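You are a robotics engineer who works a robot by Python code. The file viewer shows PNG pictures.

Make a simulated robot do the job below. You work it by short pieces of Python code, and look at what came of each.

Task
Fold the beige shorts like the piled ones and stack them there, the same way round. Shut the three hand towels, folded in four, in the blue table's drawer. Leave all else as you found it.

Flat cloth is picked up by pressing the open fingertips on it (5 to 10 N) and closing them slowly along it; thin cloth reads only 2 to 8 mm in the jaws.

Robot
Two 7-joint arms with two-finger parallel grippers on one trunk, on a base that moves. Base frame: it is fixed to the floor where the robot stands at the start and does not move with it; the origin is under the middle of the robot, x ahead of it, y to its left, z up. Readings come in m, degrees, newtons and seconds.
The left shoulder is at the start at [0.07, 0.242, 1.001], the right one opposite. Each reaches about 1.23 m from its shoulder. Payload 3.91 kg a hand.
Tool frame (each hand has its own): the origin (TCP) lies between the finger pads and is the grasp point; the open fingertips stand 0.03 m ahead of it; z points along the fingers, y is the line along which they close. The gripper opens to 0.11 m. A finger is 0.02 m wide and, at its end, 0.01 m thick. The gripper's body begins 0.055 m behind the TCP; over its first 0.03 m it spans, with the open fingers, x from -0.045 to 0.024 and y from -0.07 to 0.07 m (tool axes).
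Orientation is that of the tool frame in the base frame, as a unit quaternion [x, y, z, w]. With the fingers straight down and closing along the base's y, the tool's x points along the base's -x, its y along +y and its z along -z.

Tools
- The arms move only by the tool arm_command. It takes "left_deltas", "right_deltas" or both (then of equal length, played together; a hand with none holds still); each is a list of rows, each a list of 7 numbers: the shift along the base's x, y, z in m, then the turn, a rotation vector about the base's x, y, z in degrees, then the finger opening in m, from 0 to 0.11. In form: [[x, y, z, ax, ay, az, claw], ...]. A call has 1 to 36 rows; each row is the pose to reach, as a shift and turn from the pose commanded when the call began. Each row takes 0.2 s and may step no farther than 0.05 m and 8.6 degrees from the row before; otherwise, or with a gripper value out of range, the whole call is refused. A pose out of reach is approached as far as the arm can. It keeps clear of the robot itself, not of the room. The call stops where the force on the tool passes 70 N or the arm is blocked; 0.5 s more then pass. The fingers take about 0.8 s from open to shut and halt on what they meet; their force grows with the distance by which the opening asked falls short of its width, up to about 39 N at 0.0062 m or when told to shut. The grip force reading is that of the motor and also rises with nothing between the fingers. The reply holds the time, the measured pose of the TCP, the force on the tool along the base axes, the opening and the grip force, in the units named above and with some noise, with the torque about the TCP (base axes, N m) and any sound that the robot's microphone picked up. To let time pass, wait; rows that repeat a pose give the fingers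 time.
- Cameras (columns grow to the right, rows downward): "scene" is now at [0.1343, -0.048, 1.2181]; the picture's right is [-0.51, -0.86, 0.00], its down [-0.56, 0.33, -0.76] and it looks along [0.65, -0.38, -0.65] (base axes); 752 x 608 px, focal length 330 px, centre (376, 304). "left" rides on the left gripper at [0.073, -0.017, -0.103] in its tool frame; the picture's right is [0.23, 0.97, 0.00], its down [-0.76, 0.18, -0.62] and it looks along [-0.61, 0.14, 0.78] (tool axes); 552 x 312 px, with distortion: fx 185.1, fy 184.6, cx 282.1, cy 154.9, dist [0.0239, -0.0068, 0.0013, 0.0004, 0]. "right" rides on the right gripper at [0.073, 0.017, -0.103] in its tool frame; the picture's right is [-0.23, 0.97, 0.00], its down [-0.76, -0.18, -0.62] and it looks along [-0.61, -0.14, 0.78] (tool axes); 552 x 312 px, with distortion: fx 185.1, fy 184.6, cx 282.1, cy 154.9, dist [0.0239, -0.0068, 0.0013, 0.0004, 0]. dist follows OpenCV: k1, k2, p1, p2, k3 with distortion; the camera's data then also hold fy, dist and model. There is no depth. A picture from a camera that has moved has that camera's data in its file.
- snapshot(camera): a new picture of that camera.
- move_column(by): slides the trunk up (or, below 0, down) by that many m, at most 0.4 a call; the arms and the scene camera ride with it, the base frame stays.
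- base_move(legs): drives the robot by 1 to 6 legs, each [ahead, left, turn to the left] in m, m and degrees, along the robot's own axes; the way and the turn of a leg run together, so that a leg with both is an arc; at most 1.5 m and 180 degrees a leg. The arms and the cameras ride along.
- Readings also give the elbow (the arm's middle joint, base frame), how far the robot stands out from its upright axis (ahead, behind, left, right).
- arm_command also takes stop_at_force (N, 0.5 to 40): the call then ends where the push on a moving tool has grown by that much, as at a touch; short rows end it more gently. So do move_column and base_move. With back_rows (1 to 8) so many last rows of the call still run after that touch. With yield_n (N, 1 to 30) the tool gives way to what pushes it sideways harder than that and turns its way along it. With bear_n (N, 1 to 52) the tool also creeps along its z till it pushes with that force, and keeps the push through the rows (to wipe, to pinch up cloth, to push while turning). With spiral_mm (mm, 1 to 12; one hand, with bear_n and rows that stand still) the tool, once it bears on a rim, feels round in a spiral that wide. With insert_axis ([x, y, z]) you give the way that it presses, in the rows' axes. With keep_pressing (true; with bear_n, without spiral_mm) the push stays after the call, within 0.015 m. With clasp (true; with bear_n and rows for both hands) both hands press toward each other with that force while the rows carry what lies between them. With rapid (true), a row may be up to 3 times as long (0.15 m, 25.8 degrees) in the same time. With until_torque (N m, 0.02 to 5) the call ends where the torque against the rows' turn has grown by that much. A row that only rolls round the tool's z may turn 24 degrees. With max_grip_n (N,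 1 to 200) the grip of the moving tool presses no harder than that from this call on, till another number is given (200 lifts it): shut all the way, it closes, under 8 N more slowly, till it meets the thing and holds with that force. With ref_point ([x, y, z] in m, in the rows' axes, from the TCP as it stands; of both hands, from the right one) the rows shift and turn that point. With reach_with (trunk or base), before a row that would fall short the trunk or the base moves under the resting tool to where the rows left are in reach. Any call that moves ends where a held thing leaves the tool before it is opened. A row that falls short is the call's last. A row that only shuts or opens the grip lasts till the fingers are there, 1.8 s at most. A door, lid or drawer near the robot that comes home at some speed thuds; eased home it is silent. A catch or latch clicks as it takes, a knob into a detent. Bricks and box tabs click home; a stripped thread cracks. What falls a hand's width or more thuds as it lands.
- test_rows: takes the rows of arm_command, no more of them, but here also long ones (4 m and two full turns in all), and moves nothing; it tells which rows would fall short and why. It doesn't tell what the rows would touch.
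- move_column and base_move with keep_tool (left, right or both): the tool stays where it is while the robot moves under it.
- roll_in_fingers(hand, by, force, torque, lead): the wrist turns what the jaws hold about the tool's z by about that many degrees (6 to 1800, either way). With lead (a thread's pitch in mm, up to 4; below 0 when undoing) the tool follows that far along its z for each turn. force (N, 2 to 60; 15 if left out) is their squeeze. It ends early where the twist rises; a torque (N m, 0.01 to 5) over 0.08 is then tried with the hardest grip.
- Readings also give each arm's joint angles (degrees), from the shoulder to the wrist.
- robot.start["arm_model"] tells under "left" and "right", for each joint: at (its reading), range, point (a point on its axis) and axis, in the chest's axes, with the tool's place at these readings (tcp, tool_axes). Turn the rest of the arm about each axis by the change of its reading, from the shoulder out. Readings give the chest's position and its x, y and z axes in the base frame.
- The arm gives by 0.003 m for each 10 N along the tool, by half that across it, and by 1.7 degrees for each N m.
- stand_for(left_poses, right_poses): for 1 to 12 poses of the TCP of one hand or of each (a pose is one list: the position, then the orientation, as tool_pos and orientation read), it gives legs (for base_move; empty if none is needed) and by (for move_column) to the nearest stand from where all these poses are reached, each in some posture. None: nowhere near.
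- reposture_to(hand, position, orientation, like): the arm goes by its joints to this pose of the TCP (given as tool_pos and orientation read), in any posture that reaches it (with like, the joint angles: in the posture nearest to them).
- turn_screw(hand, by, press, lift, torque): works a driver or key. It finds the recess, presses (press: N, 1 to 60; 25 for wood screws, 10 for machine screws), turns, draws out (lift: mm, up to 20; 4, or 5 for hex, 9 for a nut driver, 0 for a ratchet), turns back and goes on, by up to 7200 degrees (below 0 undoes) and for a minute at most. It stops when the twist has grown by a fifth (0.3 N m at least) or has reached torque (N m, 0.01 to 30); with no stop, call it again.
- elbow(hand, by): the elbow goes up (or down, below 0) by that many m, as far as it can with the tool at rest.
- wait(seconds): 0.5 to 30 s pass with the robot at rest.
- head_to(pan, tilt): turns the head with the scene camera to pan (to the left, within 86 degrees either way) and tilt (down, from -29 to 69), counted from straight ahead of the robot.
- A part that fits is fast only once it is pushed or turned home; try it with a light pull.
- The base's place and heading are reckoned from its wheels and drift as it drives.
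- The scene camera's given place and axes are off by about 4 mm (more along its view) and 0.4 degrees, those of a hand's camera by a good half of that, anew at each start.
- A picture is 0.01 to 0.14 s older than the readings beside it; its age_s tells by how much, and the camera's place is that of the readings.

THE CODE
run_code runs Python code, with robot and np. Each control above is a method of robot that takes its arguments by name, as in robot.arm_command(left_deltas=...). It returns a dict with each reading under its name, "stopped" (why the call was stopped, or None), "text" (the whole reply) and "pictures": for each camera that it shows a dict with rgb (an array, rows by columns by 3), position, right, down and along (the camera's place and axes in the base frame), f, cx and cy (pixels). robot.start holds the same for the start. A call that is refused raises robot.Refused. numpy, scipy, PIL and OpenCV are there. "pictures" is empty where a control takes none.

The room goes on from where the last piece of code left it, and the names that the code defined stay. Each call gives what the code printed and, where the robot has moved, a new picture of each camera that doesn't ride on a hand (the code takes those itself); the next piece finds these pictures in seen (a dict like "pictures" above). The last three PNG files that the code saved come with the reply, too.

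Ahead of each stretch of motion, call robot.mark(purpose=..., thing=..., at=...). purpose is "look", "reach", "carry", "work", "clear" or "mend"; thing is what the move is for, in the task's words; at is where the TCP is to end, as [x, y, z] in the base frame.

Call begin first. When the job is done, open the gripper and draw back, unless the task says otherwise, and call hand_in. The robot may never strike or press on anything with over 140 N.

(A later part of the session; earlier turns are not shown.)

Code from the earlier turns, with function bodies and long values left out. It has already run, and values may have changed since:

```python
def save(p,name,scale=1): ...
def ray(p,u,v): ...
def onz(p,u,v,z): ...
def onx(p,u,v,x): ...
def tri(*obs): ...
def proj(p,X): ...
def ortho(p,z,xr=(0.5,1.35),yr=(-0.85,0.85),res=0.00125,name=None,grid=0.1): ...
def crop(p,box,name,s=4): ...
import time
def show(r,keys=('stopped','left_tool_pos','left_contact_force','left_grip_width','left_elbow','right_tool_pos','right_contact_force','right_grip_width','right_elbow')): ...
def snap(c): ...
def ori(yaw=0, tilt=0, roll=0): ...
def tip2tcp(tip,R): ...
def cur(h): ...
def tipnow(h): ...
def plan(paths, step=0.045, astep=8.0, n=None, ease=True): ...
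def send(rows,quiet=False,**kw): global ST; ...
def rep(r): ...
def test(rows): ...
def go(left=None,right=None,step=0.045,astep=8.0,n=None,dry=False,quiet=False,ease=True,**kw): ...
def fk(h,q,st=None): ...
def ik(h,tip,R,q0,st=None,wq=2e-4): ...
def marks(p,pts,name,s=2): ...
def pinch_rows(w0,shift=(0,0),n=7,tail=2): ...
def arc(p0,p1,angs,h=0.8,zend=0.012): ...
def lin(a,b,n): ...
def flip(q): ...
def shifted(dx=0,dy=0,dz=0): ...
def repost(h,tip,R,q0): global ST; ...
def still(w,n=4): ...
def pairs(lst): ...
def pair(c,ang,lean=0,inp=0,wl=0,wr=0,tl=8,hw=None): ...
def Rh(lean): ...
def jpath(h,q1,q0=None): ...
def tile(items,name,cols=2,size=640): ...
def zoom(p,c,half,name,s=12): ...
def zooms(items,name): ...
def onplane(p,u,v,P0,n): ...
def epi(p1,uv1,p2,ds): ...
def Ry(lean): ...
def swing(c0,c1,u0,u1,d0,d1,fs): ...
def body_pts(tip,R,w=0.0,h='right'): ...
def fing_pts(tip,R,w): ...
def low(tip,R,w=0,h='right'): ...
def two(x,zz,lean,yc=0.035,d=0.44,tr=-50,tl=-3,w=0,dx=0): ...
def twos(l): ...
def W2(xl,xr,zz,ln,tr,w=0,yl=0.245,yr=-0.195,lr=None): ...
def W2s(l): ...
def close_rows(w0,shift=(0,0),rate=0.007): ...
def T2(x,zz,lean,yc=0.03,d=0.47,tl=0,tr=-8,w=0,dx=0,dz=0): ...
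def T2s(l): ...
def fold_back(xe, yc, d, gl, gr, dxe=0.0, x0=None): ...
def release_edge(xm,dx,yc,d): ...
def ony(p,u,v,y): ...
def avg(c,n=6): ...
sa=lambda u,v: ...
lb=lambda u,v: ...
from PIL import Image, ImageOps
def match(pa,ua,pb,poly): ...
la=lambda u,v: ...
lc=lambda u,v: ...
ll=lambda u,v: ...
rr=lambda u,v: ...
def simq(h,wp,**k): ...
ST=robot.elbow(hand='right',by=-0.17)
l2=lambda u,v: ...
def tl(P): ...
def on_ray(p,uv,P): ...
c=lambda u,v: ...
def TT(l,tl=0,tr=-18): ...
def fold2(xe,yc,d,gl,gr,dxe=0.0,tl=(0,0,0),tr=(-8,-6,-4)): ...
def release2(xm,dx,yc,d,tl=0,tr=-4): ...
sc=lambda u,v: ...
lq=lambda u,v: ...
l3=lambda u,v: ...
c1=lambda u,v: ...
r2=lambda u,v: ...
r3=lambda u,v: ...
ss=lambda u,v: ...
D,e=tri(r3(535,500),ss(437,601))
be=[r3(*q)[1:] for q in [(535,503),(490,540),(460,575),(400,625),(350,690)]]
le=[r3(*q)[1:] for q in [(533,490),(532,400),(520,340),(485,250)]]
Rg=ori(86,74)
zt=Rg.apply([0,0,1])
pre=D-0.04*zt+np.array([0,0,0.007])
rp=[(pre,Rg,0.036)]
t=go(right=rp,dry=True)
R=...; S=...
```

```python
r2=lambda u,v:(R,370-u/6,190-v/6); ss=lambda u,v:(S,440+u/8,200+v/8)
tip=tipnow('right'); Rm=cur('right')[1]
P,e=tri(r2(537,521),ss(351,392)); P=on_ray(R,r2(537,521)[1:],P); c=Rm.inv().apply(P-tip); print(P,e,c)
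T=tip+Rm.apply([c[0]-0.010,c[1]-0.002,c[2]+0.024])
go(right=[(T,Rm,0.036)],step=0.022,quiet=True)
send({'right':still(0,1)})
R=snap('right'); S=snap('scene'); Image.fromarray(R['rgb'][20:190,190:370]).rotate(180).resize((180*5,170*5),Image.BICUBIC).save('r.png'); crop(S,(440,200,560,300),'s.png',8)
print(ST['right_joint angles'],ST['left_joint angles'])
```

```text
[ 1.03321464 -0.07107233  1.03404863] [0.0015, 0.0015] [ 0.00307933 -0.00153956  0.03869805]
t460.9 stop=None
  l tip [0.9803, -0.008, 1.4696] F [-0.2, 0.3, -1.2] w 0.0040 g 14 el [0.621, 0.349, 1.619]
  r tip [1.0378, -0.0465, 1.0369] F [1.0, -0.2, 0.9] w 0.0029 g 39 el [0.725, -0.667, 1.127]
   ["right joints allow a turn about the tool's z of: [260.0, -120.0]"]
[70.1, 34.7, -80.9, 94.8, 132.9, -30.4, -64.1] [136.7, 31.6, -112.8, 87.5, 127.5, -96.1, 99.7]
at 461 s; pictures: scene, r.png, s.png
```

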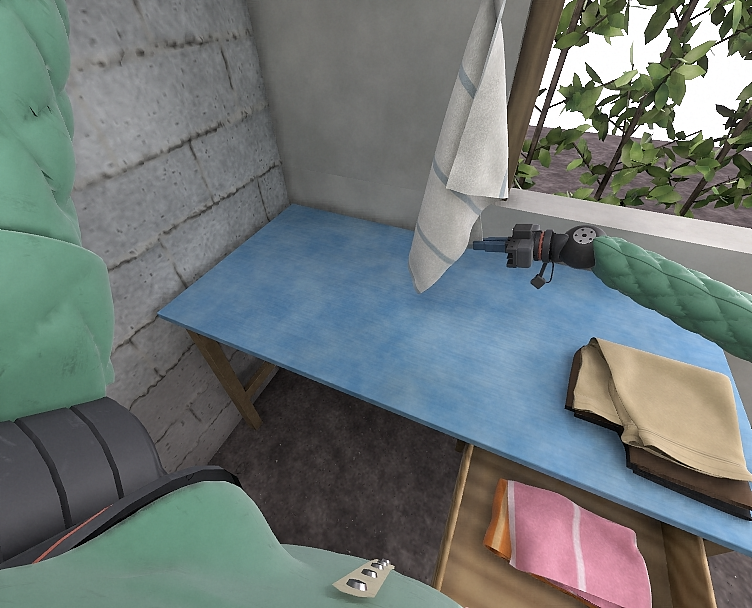

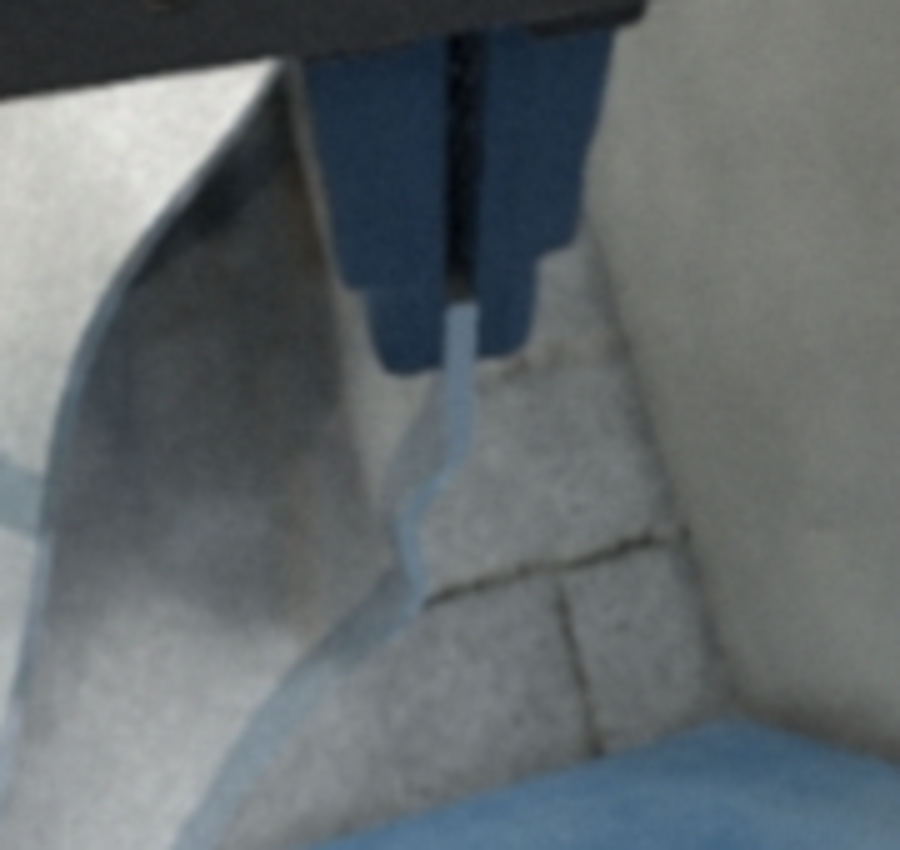

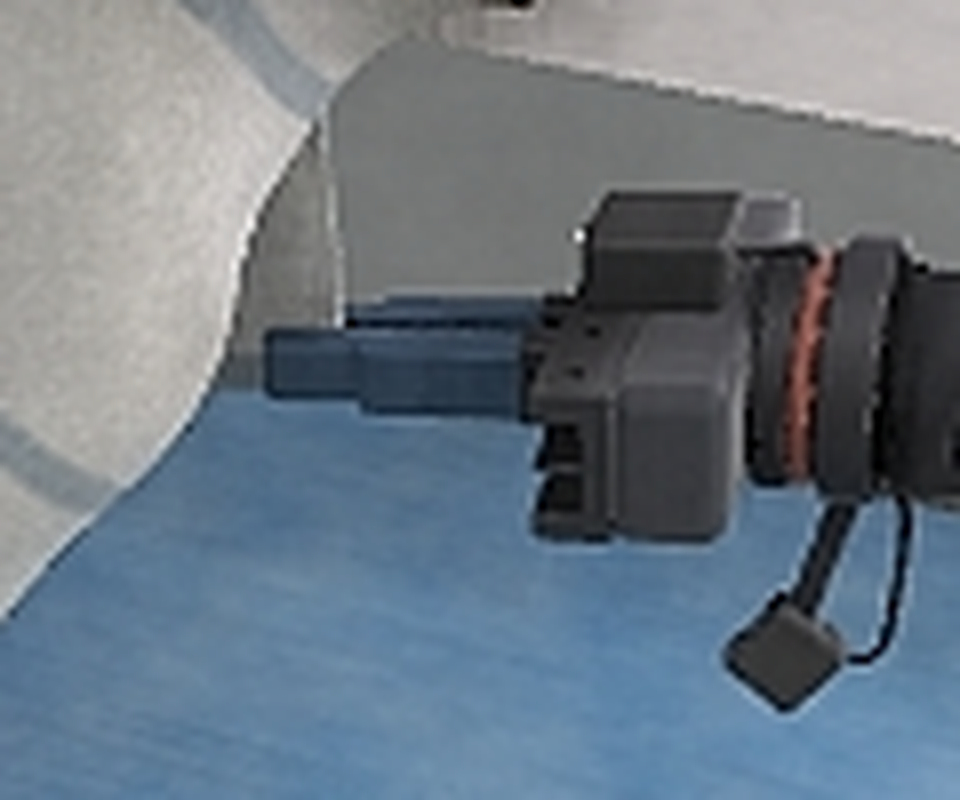

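```python
tl_,tr_=tipnow('left'),tipnow('right')
sw=swing((tl_+tr_)/2,(0.805,0.03,1.14),tl_-tr_,(0,1,0),np.linalg.norm(tl_-tr_),0.44,[0.33,0.66,1.0])
lp=[(sw[0][0],ori(-5,0),0),(sw[1][0],ori(-58,-3),0),(sw[2][0],ori(-90,-8),0)]
rp=[(sw[0][1],ori(87,50),0),(sw[1][1],ori(89,24),0),(sw[2][1],ori(90,-3),0)]
print([np.round(s,3).tolist() for s in sw])
t=go(lp,rp,dry=True); print(t['text'][:200])
if 'every row' in t['text']:
    robot.mark(purpose='work',thing='hand towels',at=[0.805,0.25,1.17])
    go(lp,rp,step=0.035,astep=8); print(ST['left_joint angles'],ST['right_joint angles'])
    time.sleep(1.0)
    S=avg('scene',2); L=snap('left'); R=snap('right'); save(L,'l.png',2); save(R,'r.png',2); crop(S,(240,120,680,480),'s.png',2)
```

```text
[[[0.918, 0.107, 1.391], [0.965, -0.123, 1.041]], [[0.861, 0.195, 1.28], [0.888, -0.174, 1.078]], [[0.805, 0.25, 1.14], [0.805, -0.19, 1.14]]]
19 rows
TEST every row is in reach
every row is in reach
t466.9 stop=None
  l tip [0.8045, 0.2489, 1.1401] F [-0.5, -0.2, -0.5] w 0.0040 g 15 el [0.469, 0.597, 1.362]
  r tip [0.8044, -0.1886, 1.1404] F [0.1, 0.3, 0.3] w 0.0029 g 39 el [0.698, -0.645, 1.523]
   ["left joints allow a turn about the tool's z of: [130.0, -210.0]", "right joints allow a turn about the tool's z of: [200.0, -170.0]"]
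[117.1, 71.6, -110.1, 127.2, 94.8, -95.8, -36.2] [122.4, 31.7, -115.2, 123.7, 109.3, -73.1, -7.2]
at 468 s; pictures: scene, l.png, r.png, s.png
```

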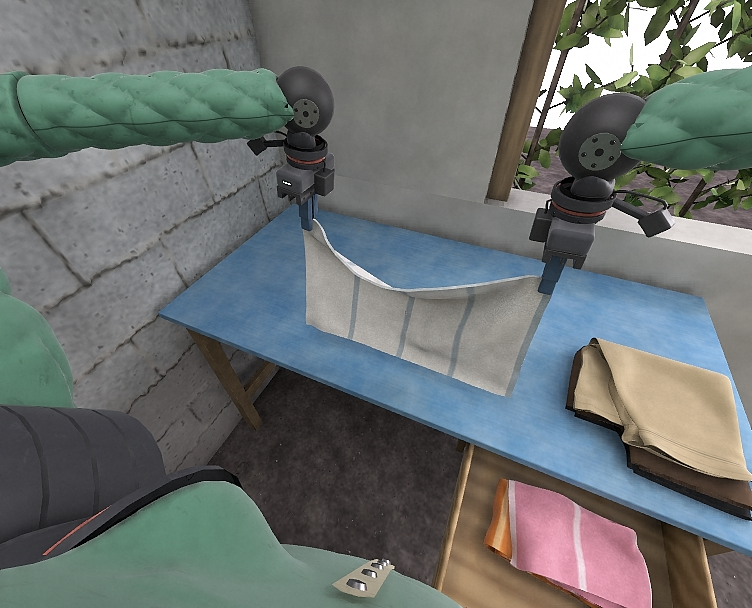

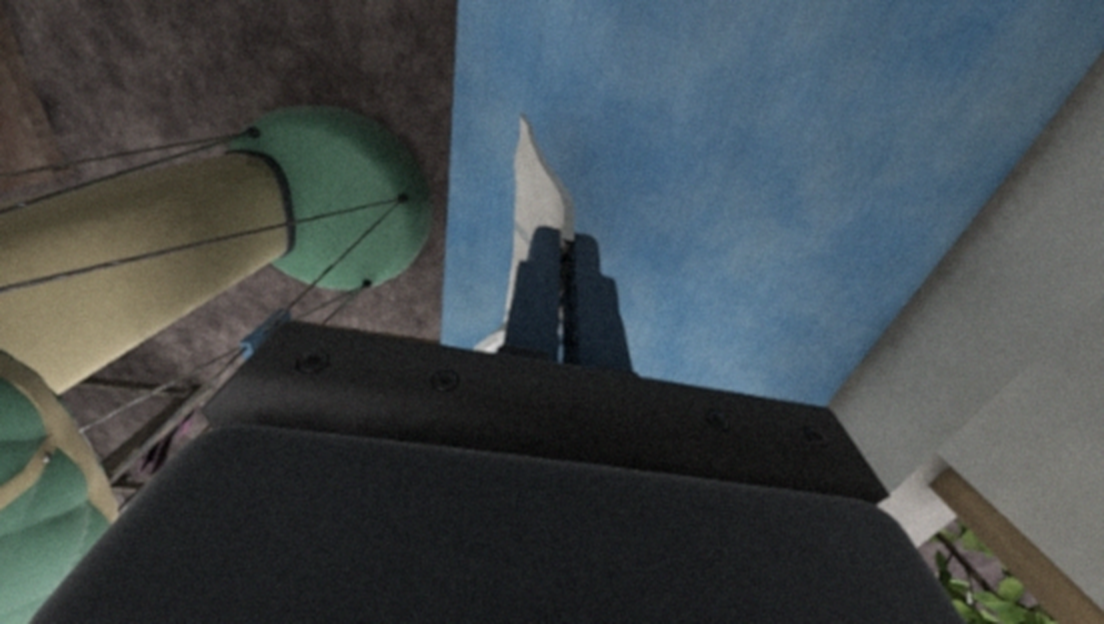

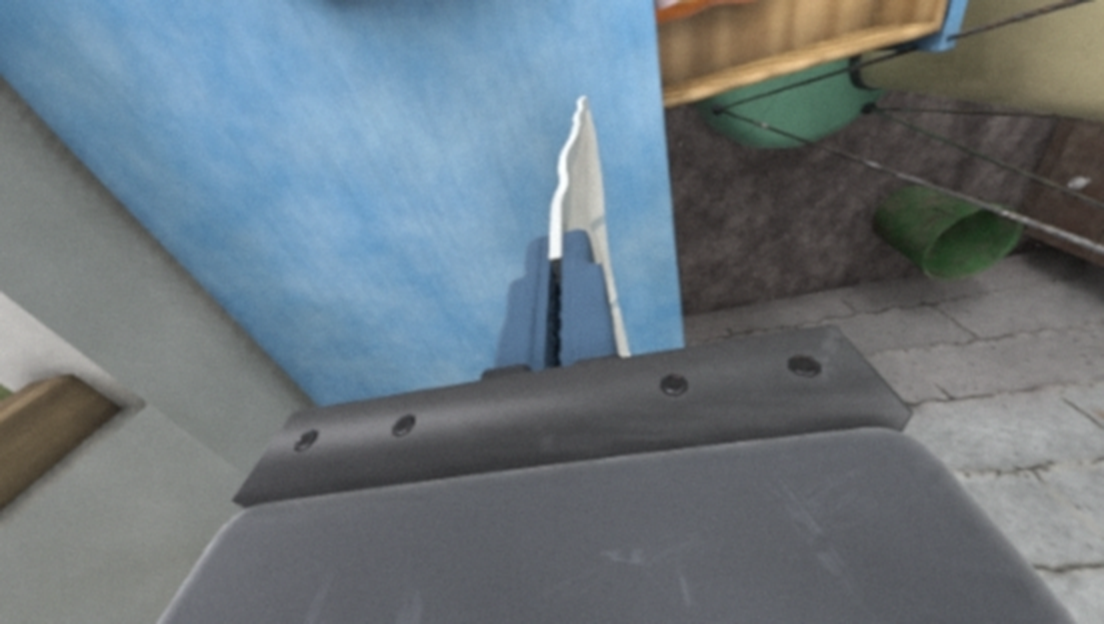

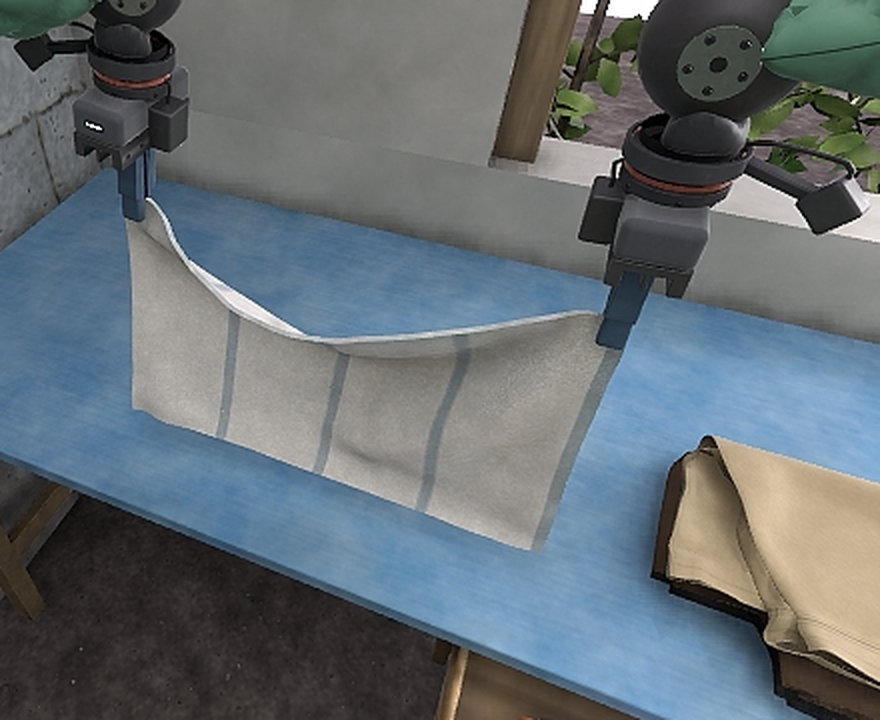

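```python
c=lambda u,v:(S,240+u/2,120+v/2)
print('BL',tri(c(133,407),(L,262,57.5)),'BR',tri(c(541,550),(R,291,48.5)))
print([onx(*c(*q),0.805).round(3).tolist() for q in [(149,199),(128,220),(590,312),(621,350)]])
print([onx(*c(*q),0.795).round(3).tolist() for q in [(134,220),(611,347)]])
S=avg('scene',4); L=avg('left',4)
crop(S,(520,255,590,325),'a.png',10); crop(S,(280,190,350,260),'b.png',10); crop(L,(245,85,325,165),'c.png',10)
```

```text
BL (array([0.7668, 0.2769, 0.8732]), [0.0012, 0.0012]) BR (array([ 0.7842, -0.2135,  0.8686]), [0.0012, 0.0012])
[[0.805, 0.235, 1.155], [0.805, 0.264, 1.124], [0.805, -0.166, 1.159], [0.805, -0.198, 1.132]]
[[0.795, 0.249, 1.134], [0.795, -0.189, 1.14]]
at 470 s; pictures: a.png, b.png, c.png
```

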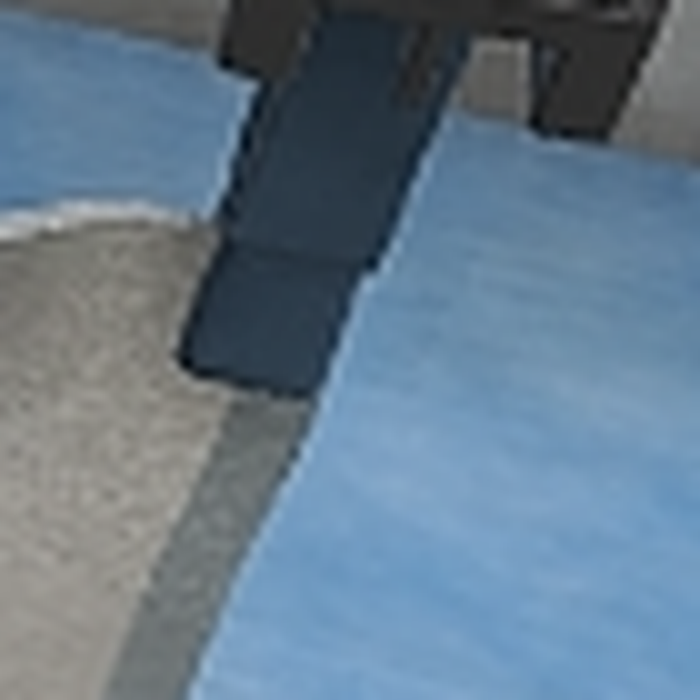

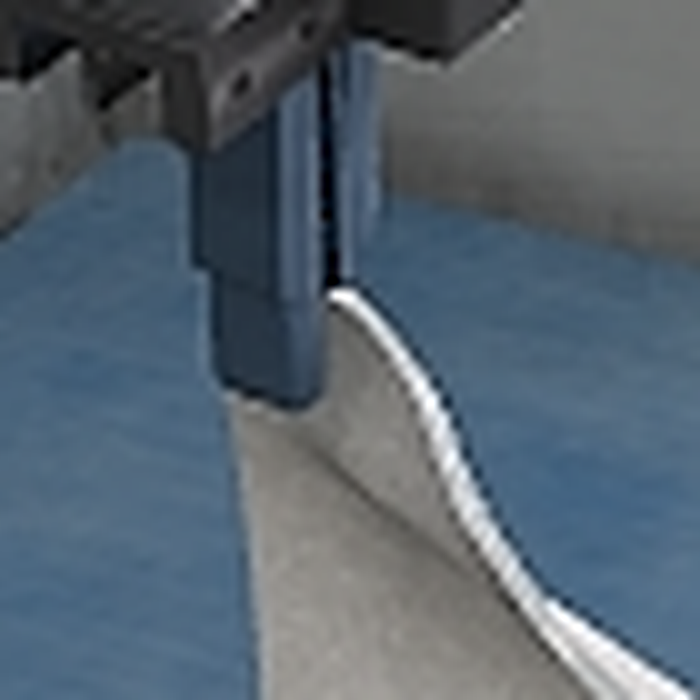

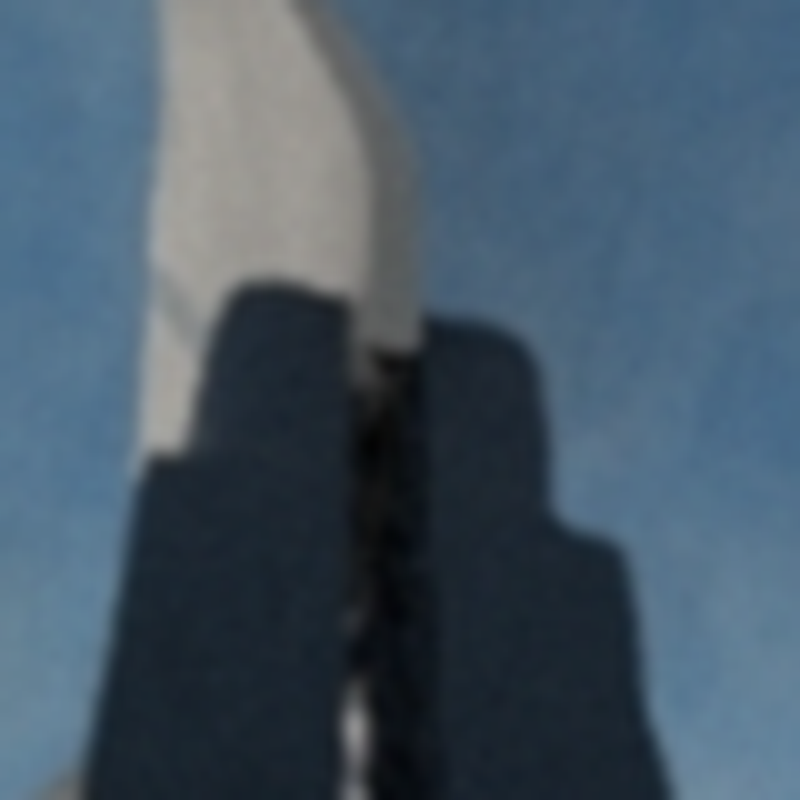

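```python
yc=0.03; d=0.466
pp=TT([(0.815,1.098,0),(0.85,1.066,-3),(0.918,1.03,-5),(0.99,0.977,-5),(1.06,0.932,0)],tl=-15,tr=-6)
t=go(*pp,step=0.025,dry=True); print(t['text'][:200])
if 'every row' in t['text']:
    robot.mark(purpose='work',thing='hand towels',at=[1.06,0.255,0.961])
    go(*pp,step=0.025)
    S=avg('scene',2); L=snap('left'); R=snap('right'); crop(S,(260,180,600,420),'s.png',3)
    ortho(S,0.803,(0.75,1.25),(-0.35,0.4),0.0007,'o.png',0.05)
```

```text
14 rows
TEST every row is in reach
every row is in reach
t473.4 stop=None
  l tip [1.0608, 0.2628, 0.9311] F [-0.4, -0.7, -0.2] w 0.0040 g 14 el [0.664, 0.478, 1.321]
  r tip [1.0607, -0.2041, 0.9306] F [-0.3, 0.8, 0.1] w 0.0029 g 39 el [0.792, -0.555, 1.379]
   ["left joints allow a turn about the tool's z of: [120.0, -220.0]", "right joints allow a turn about the tool's z of: [210.0, -140.0]"]
at 473 s; pictures: scene, s.png, o.png
```

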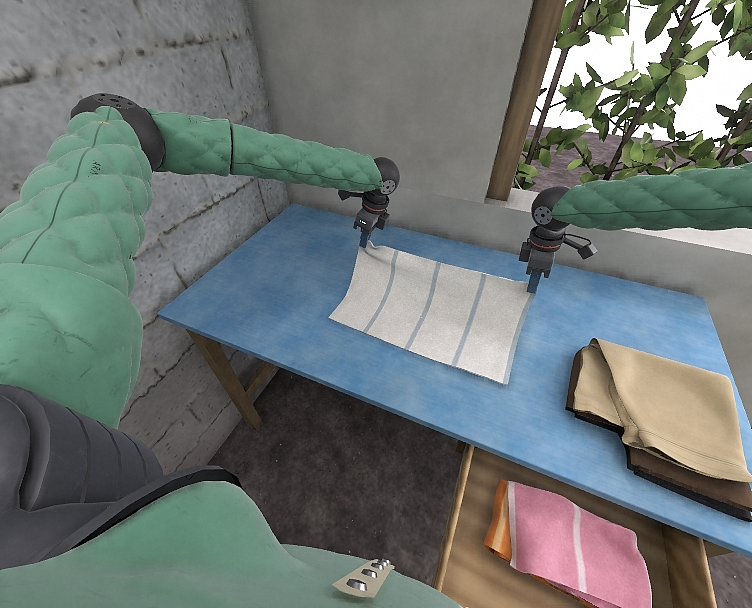

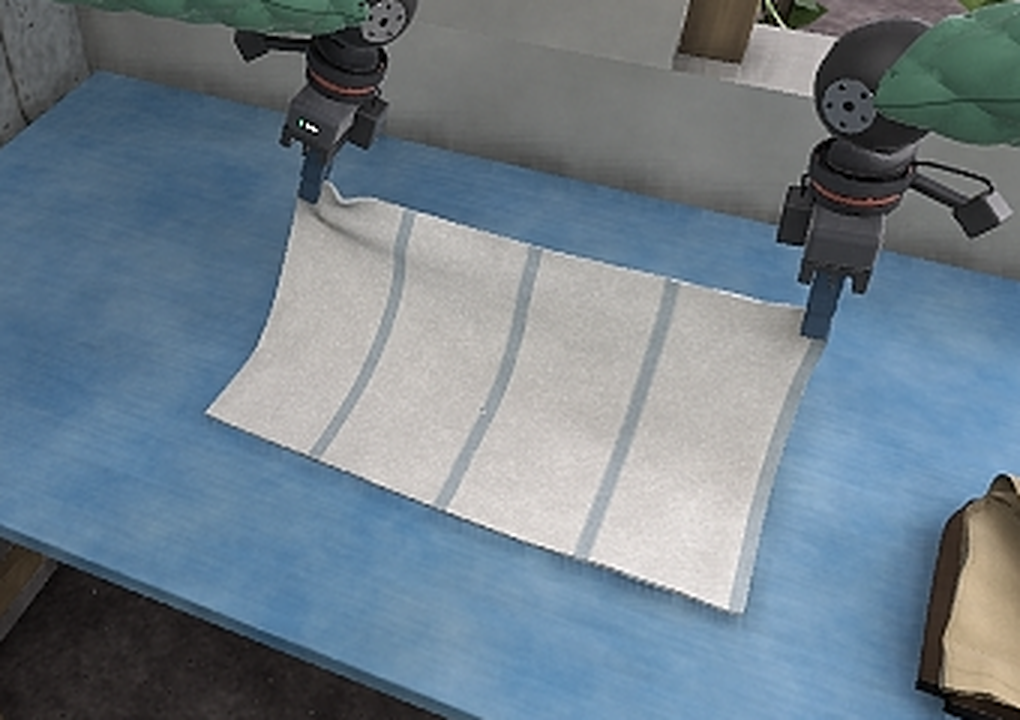

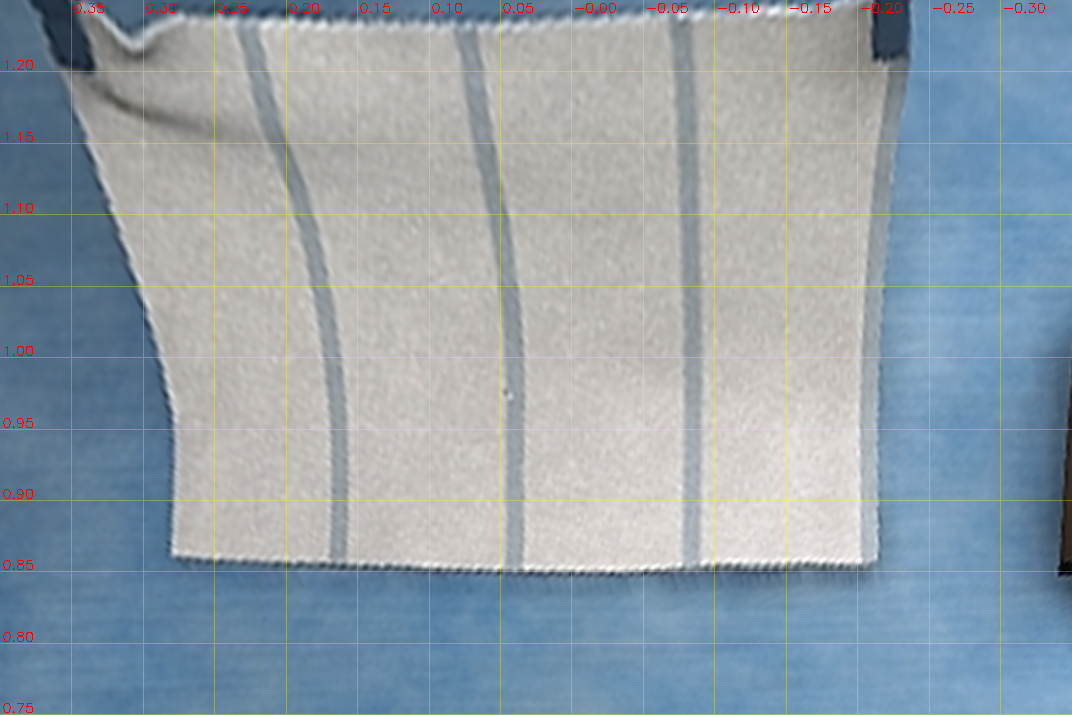

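```python
yc=0.033; d=0.465
pp,xm,dx=fold2(0.852,yc,d,0.013,0.021,0.003,tl=(-20,-20,-18),tr=(-8,-7,-6))
print(xm,dx,low(*pp[0][-1][:2],0.02,'left'),low(*pp[1][-1][:2],0.02,'right'))
t=go(*pp,step=0.022,dry=True); print(t['text'][:200])
if 'every row' in t['text']:
    robot.mark(purpose='work',thing='hand towels',at=[round(xm-0.02,3),0.256,0.846])
    go(*pp,step=0.022)
    S=avg('scene',2); L=snap('left'); R=snap('right'); save(R,'r.png',2)
    ortho(S,0.806,(0.75,1.15),(-0.35,0.4),0.0007,'o.png',0.05); save(L,'l.png',2)
```

```text
0.872 -0.0010000000000000009 (np.float64(0.828), np.float64(0.81)) (np.float64(0.834), np.float64(0.811))
11 rows
TEST every row is in reach
every row is in reach
t477.0 stop=None
  l tip [0.8711, 0.2643, 0.8269] F [-0.1, 1.5, 0.0] w 0.0039 g 14 el [0.519, 0.58, 1.233]
  r tip [0.8726, -0.2, 0.8269] F [0.2, 0.4, 0.1] w 0.0029 g 39 el [0.783, -0.601, 1.243]
   ["left joints allow a turn about the tool's z of: [190.0, -180.0]", "right joints allow a turn about the tool's z of: [240.0, -220.0]"]
at 477 s; pictures: scene, r.png, o.png, l.png
```

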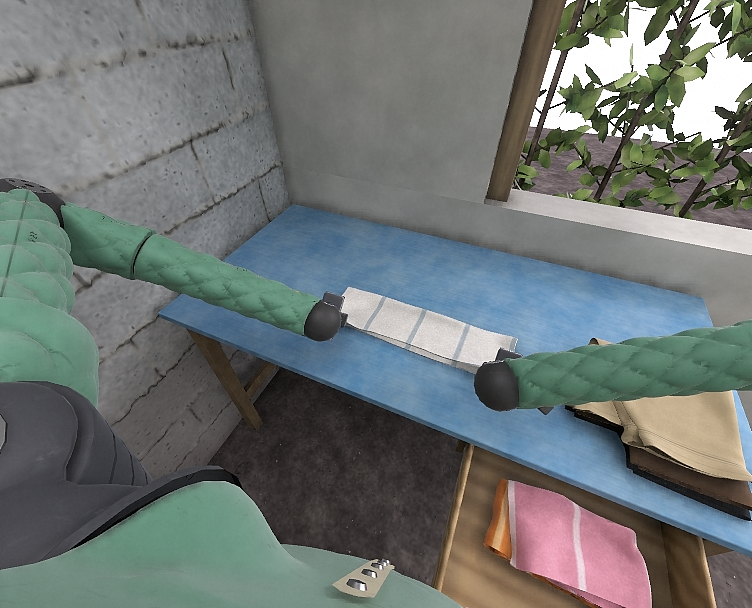

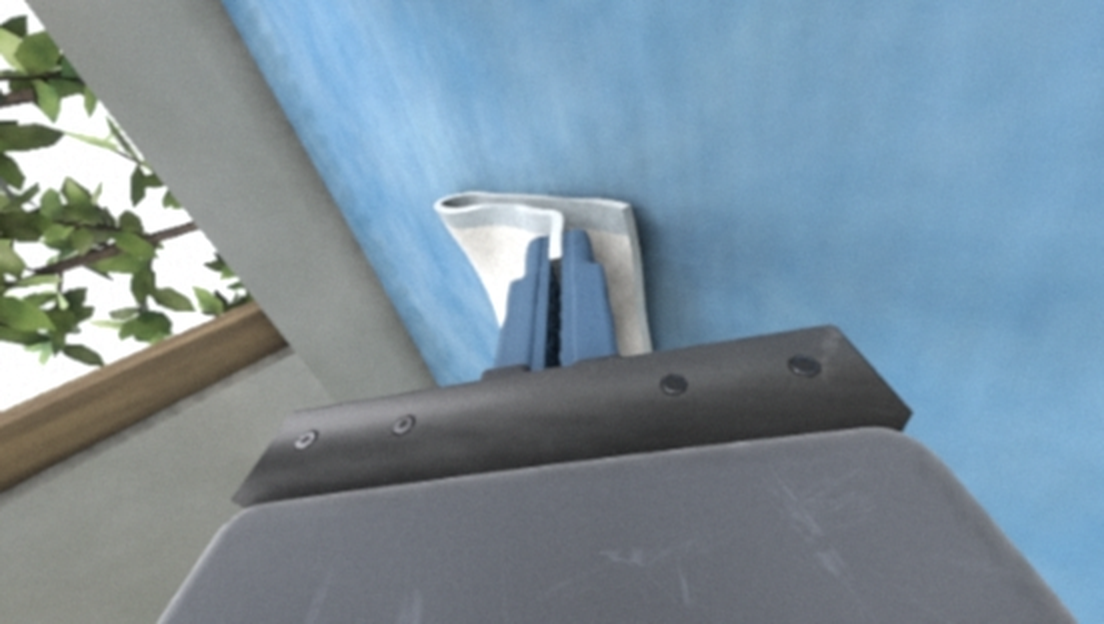

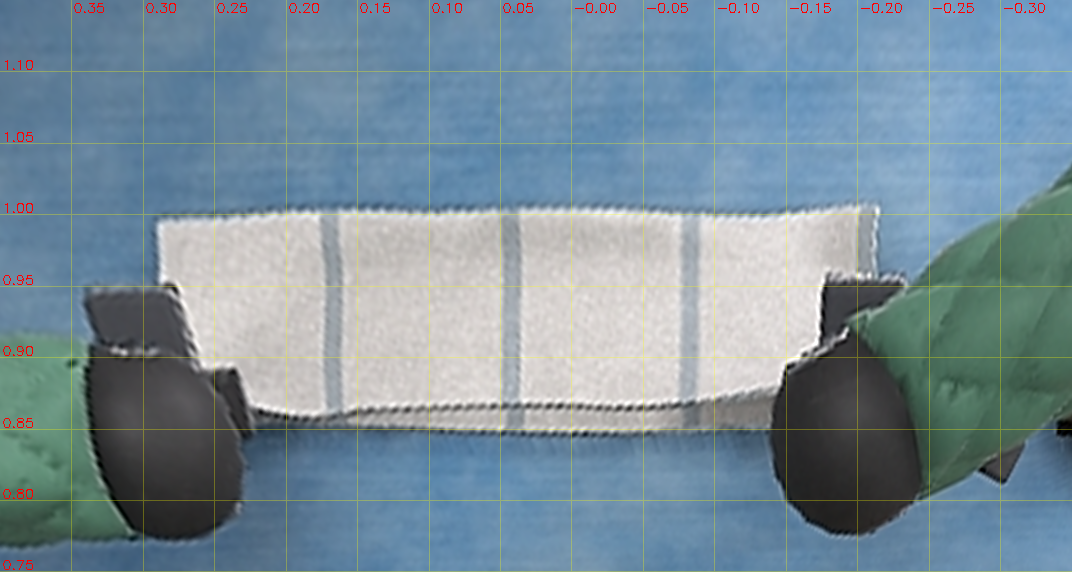

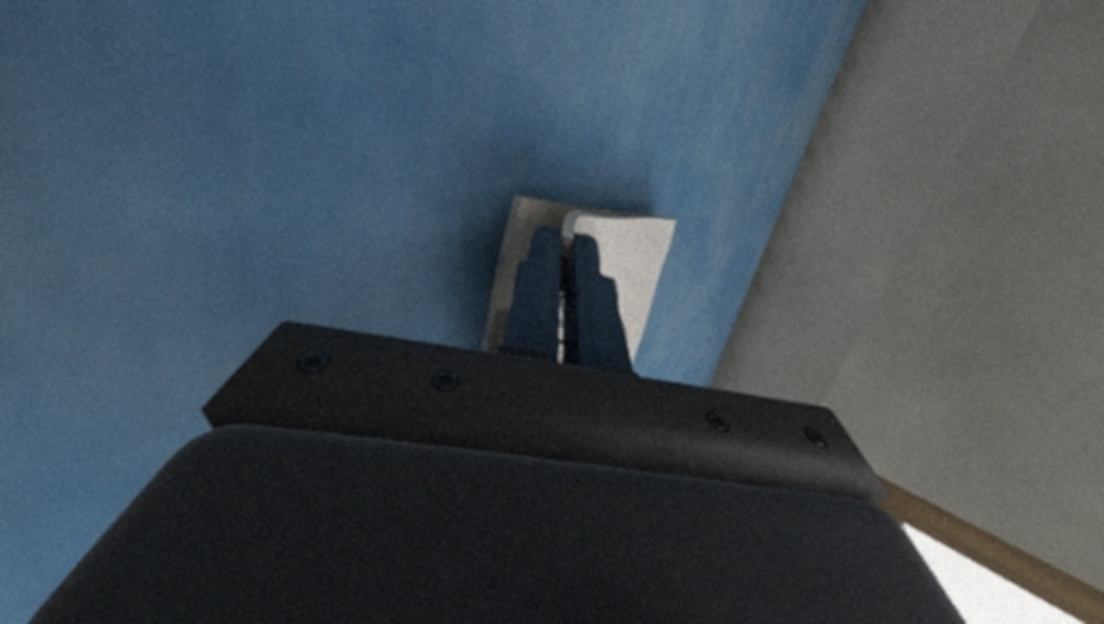

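```python
release2(xm,dx,yc,d,-18,-6)
print(ST['left_joint angles'],ST['right_joint angles'])
S=avg('scene',2); L=avg('left',2); crop(S,(260,220,600,440),'s.png',3)
ortho(S,0.806,(0.75,1.15),(-0.35,0.4),0.0007,'o.png',0.05); save(L,'l.png',2)
```

```text
15 rows
TEST every row is in reach
every row is in reach
t482.1 stop=None
  l tip [0.9003, 0.063, 0.9199] F [-0.3, 0.0, -0.5] w 0.0904 g 0 el [0.656, 0.488, 1.268]
  r tip [0.9501, -0.3598, 1.0593] F [0.0, 0.4, 0.5] w 0.0409 g 0 el [0.634, -0.799, 1.357]
   ["left joints allow a turn about the tool's z of: [230.0, -110.0]", "right joints allow a turn about the tool's z of: [150.0, -180.0]"]
[89.5, 50.3, -104.7, 115.0, 83.2, -76.4, 60.1] [104.2, 52.7, -107.4, 114.6, 92.0, -70.8, 16.3]
at 482 s; pictures: scene, s.png, o.png, l.png
```

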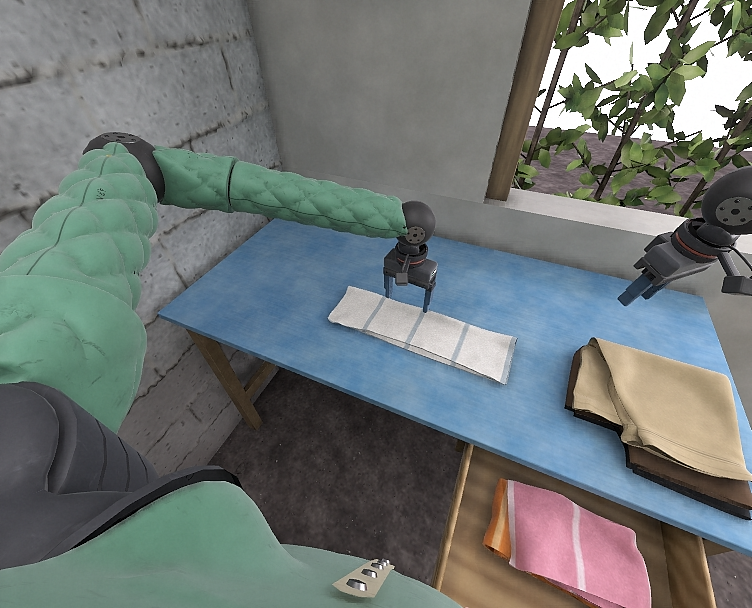

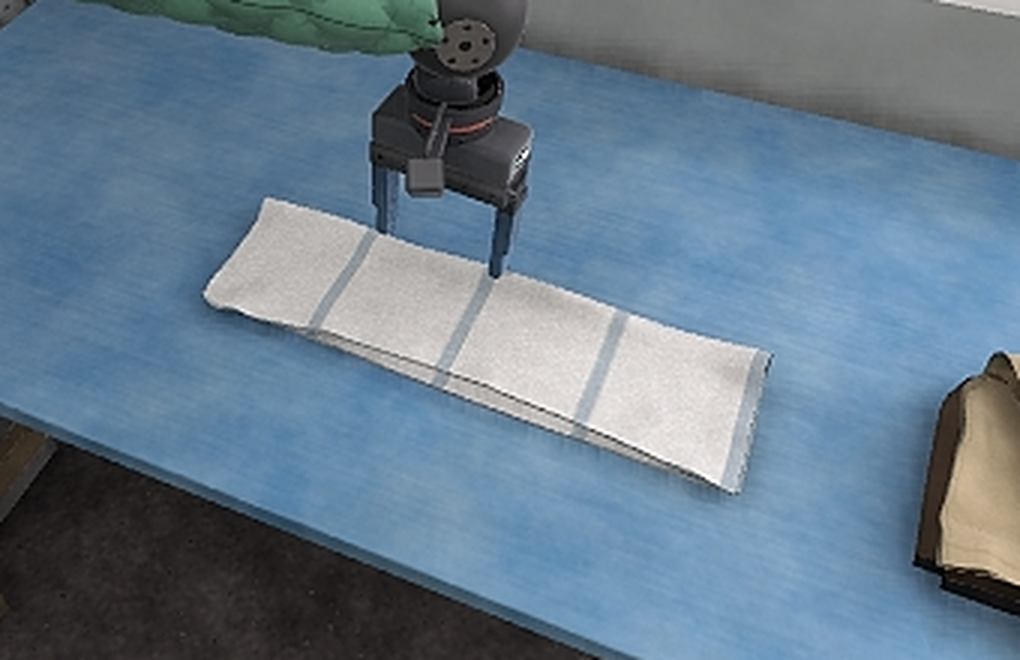

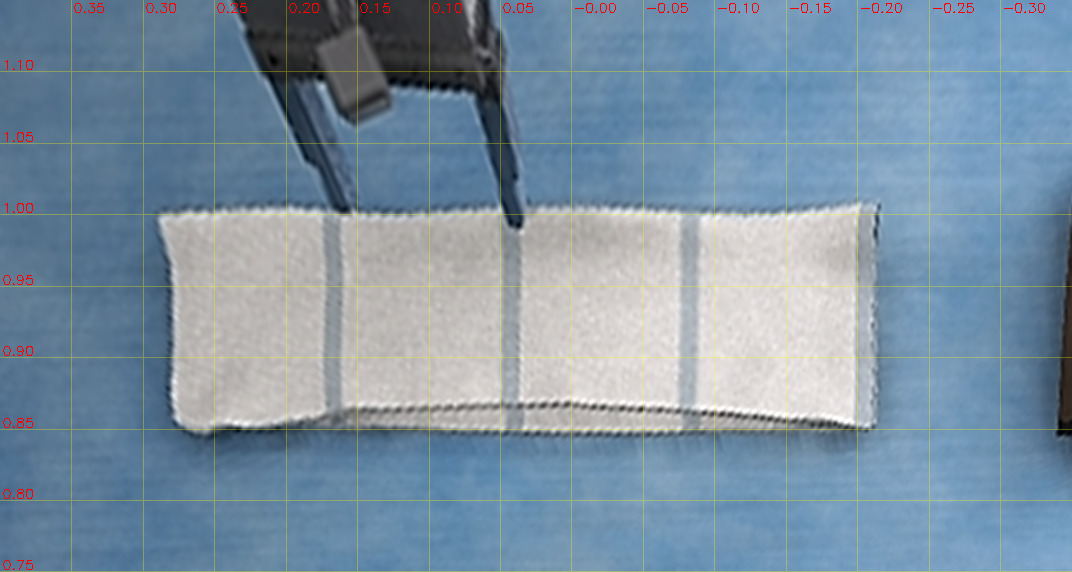

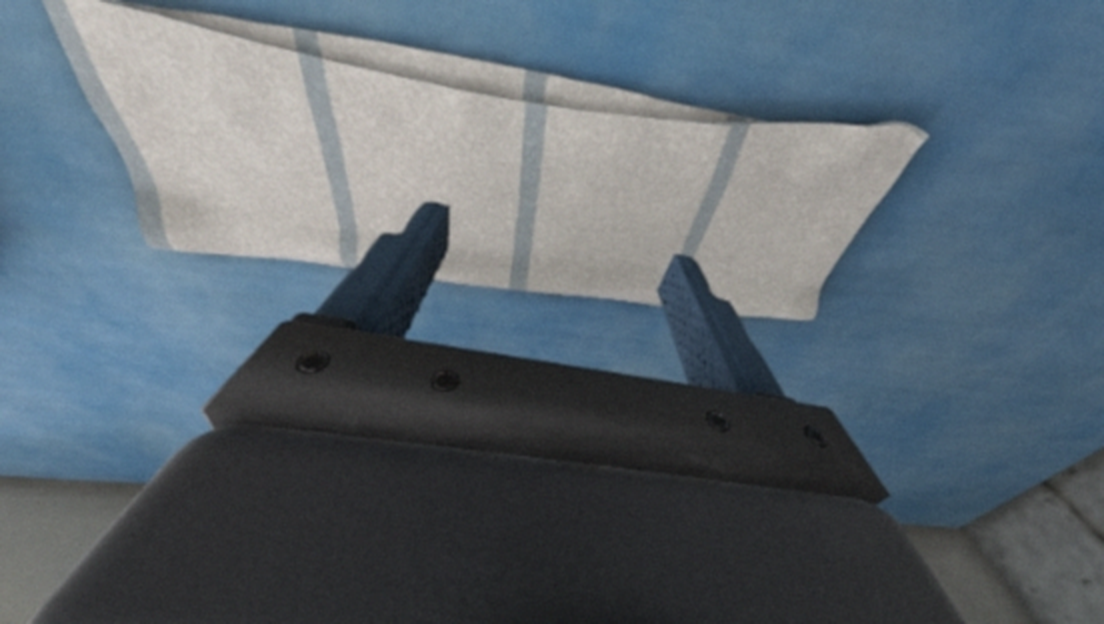

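```python
pts=[onz(L,u/2,v/2,z).round(3) for u,v,z in [(536,71,0.802),(534,105,0.806),(526,200,0.808),(518,290,0.812),(928,133,0.806),(814,320,0.812),(148,246,0.812)]]; print(pts)
ym=((pts[1][1]+pts[2][1])/2-0.006+0.033)/2; xmid=(pts[0][0]+pts[3][0])/2; print(xmid,ym)
assert abs(ym-0.033)<0.008 and abs(xmid-0.925)<0.012
robot.mark(purpose='reach',thing='hand towels',at=[round(xmid,3),round(ym,3),0.836])
go(left=[([xmid-0.003,ym+0.003,0.85],ori(0,0),0.09),([xmid-0.001,ym,0.812],ori(0,0),0.09)],step=0.03,quiet=True)
send({'left':still(0.09,4)},bear_n=9)
robot.mark(purpose='work',thing='hand towels',at=[round(xmid,3),round(ym,3),1.085])
send({'left':close_rows(0.09,(0.003,0),0.007)},bear_n=9)
L=snap('left'); save(L,'l0.png',2)
if ST['left_grip_width']>0.0075:
    p=tipnow('left'); print(p)
    go(left=[([p[0],p[1],0.86],ori(0,0),0),([p[0]-0.002,p[1],1.055],ori(0,0),0)],step=0.025)
    time.sleep(0.5)
    S=avg('scene',2); L=avg('left',2); save(L,'l.png',2); crop(S,(340,160,540,400),'s.png',4)
```

```text
[array([0.853, 0.04 , 0.802]), array([0.869, 0.041, 0.806]), array([0.927, 0.041, 0.808]), array([1.   , 0.04 , 0.812]), array([0.852, 0.281, 0.806]), array([0.996, 0.288, 0.812]), array([ 0.998, -0.226,  0.812])]
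0.9265 0.034
t484.7 stop=None
  l tip [0.9251, 0.0342, 0.8063] F [-0.8, 1.1, 8.4] w 0.0904 g 0 el [0.691, 0.445, 1.213]
  r tip [0.95, -0.3601, 1.0591] F [0.0, 0.4, 0.5] w 0.0409 g 0 el [0.634, -0.798, 1.357]
   ["left joints allow a turn about the tool's z of: [240.0, -110.0]"]
t491.0 stop=None
  l tip [0.928, 0.0346, 0.8061] F [-1.5, 0.6, 7.7] w 0.0095 g 39 el [0.692, 0.443, 1.212]
  r tip [0.9501, -0.3601, 1.0593] F [-0.1, 0.5, 0.6] w 0.0409 g 0 el [0.635, -0.798, 1.357]
   ["left joints allow a turn about the tool's z of: [240.0, -110.0]"]
[0.92795952 0.03462024 0.8061003 ]
t493.3 stop=None
  l tip [0.9262, 0.0339, 1.052] F [-0.6, 0.2, -1.2] w 0.0093 g 39 el [0.672, 0.47, 1.322]
  r tip [0.95, -0.3599, 1.0595] F [0.1, 0.5, 0.3] w 0.0409 g 0 el [0.634, -0.799, 1.357]
   ["left joints allow a turn about the tool's z of: [230.0, -110.0]"]
at 494 s; pictures: scene, l0.png, l.png, s.png
```

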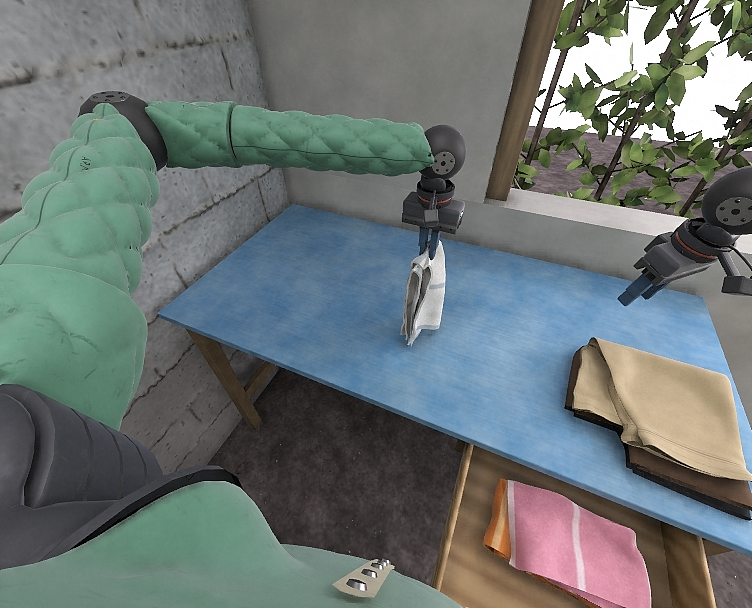

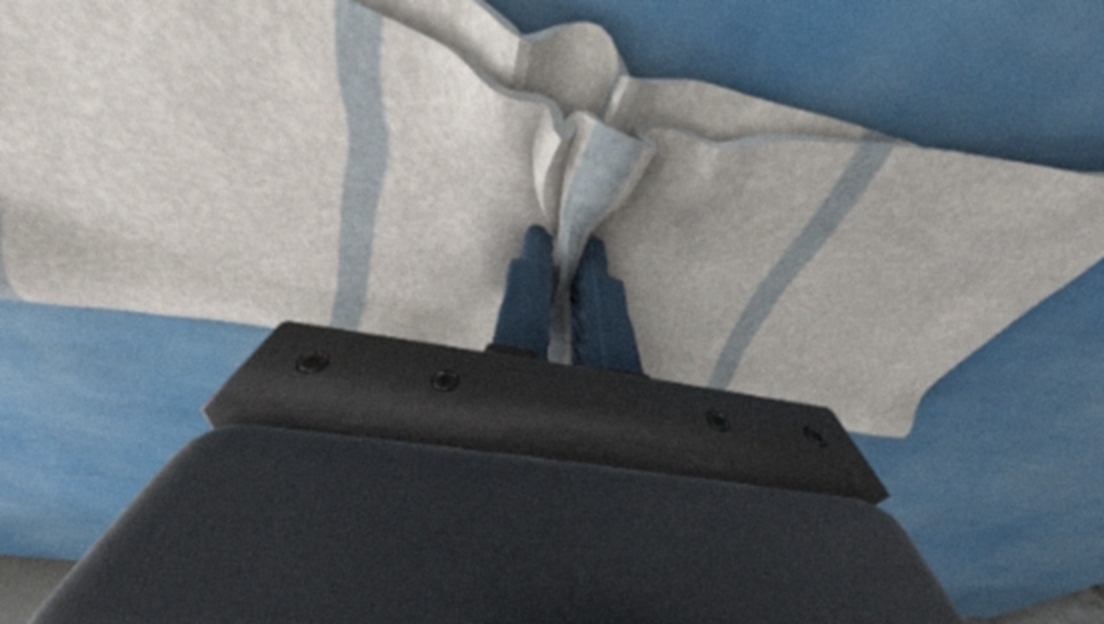

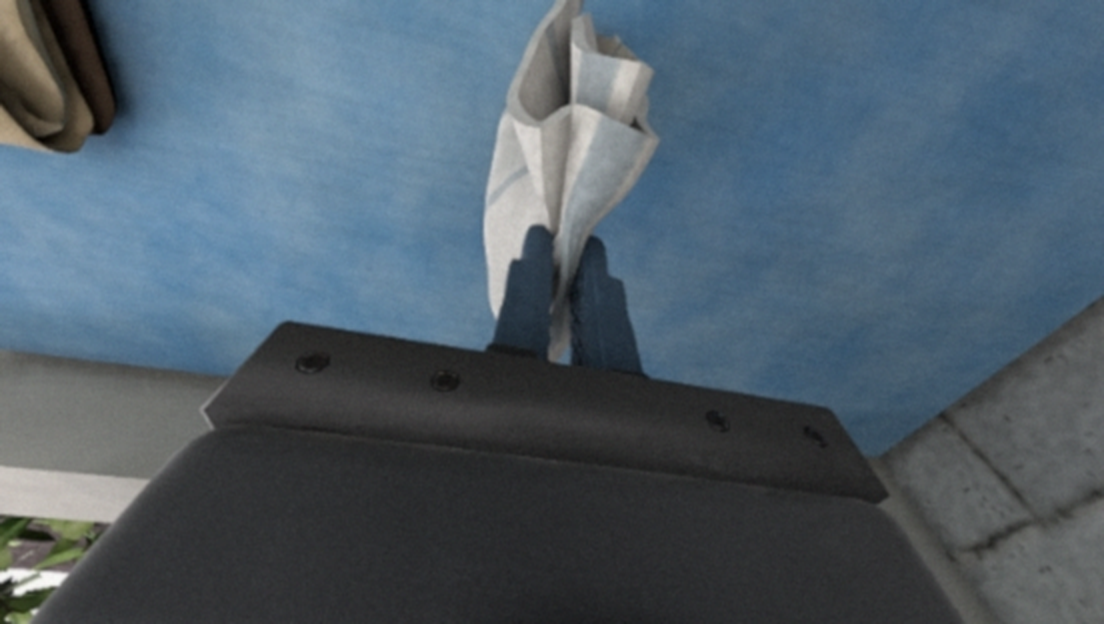

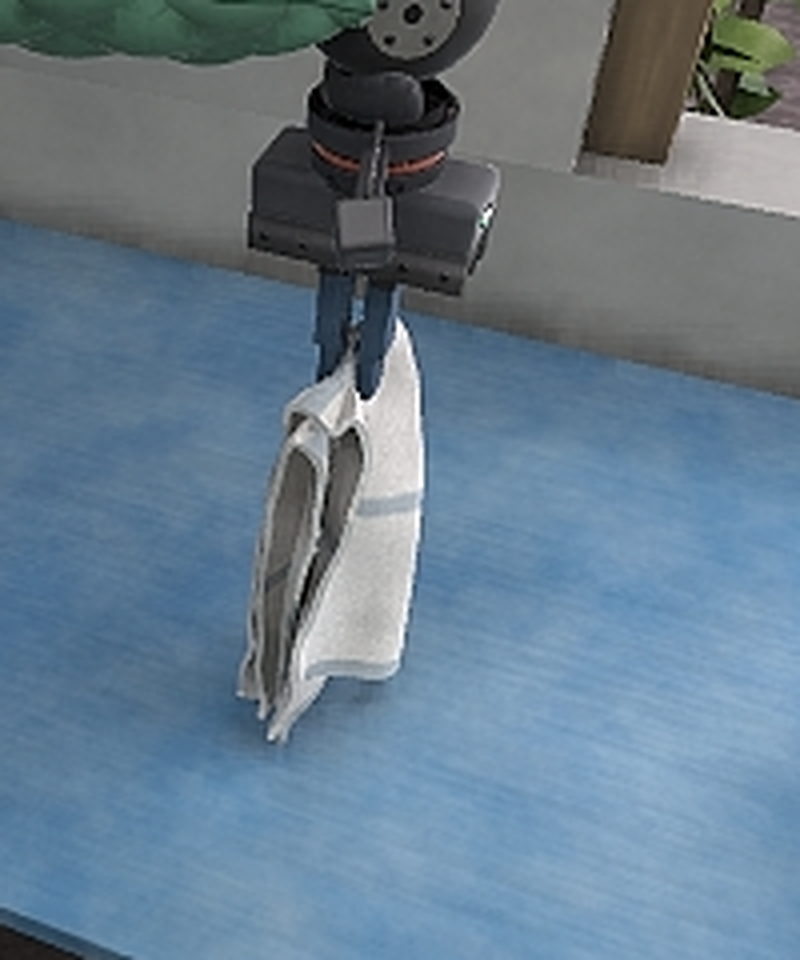

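```python
wp=[([0.74,-0.12,1.06],ori(0,0),0),([0.58,-0.31,1.04],ori(1,0),0),([0.50,-0.505,0.975],ori(1,0),0)]
lay=[([0.497,-0.512,0.905],ori(1,0,0),0),([0.497,-0.46,0.858],ori(1,0,-5),0),([0.497,-0.38,0.79],ori(1,0,-12),0),([0.497,-0.298,0.72],ori(1,0,-18),0)]
t=go(left=wp+lay,step=0.045,dry=True); print(t['text'][:400])
if 'every row' in t['text']:
    robot.mark(purpose='carry',thing='hand towels',at=[0.497,-0.29,0.748])
    go(left=wp,step=0.035); print(ST['left_joint angles'])
    time.sleep(0.7)
    S=avg('scene',2); L=avg('left',4); save(L,'l.png',2)
```

```text
31 rows
TEST every row is in reach
every row is in reach
t501.0 stop=None
  l tip [0.4987, -0.5056, 0.9748] F [-0.7, 0.2, -1.4] w 0.0093 g 38 el [0.788, -0.105, 1.281]
  r tip [0.95, -0.3611, 1.0591] F [-0.1, 0.3, 0.0] w 0.0409 g 0 el [0.638, -0.795, 1.361]
   ["left joints allow a turn about the tool's z of: [300.0, -40.0]"]
[90.3, -17.9, -99.6, 113.6, 85.8, -80.8, 132.6]
at 502 s; pictures: scene, l.png
```

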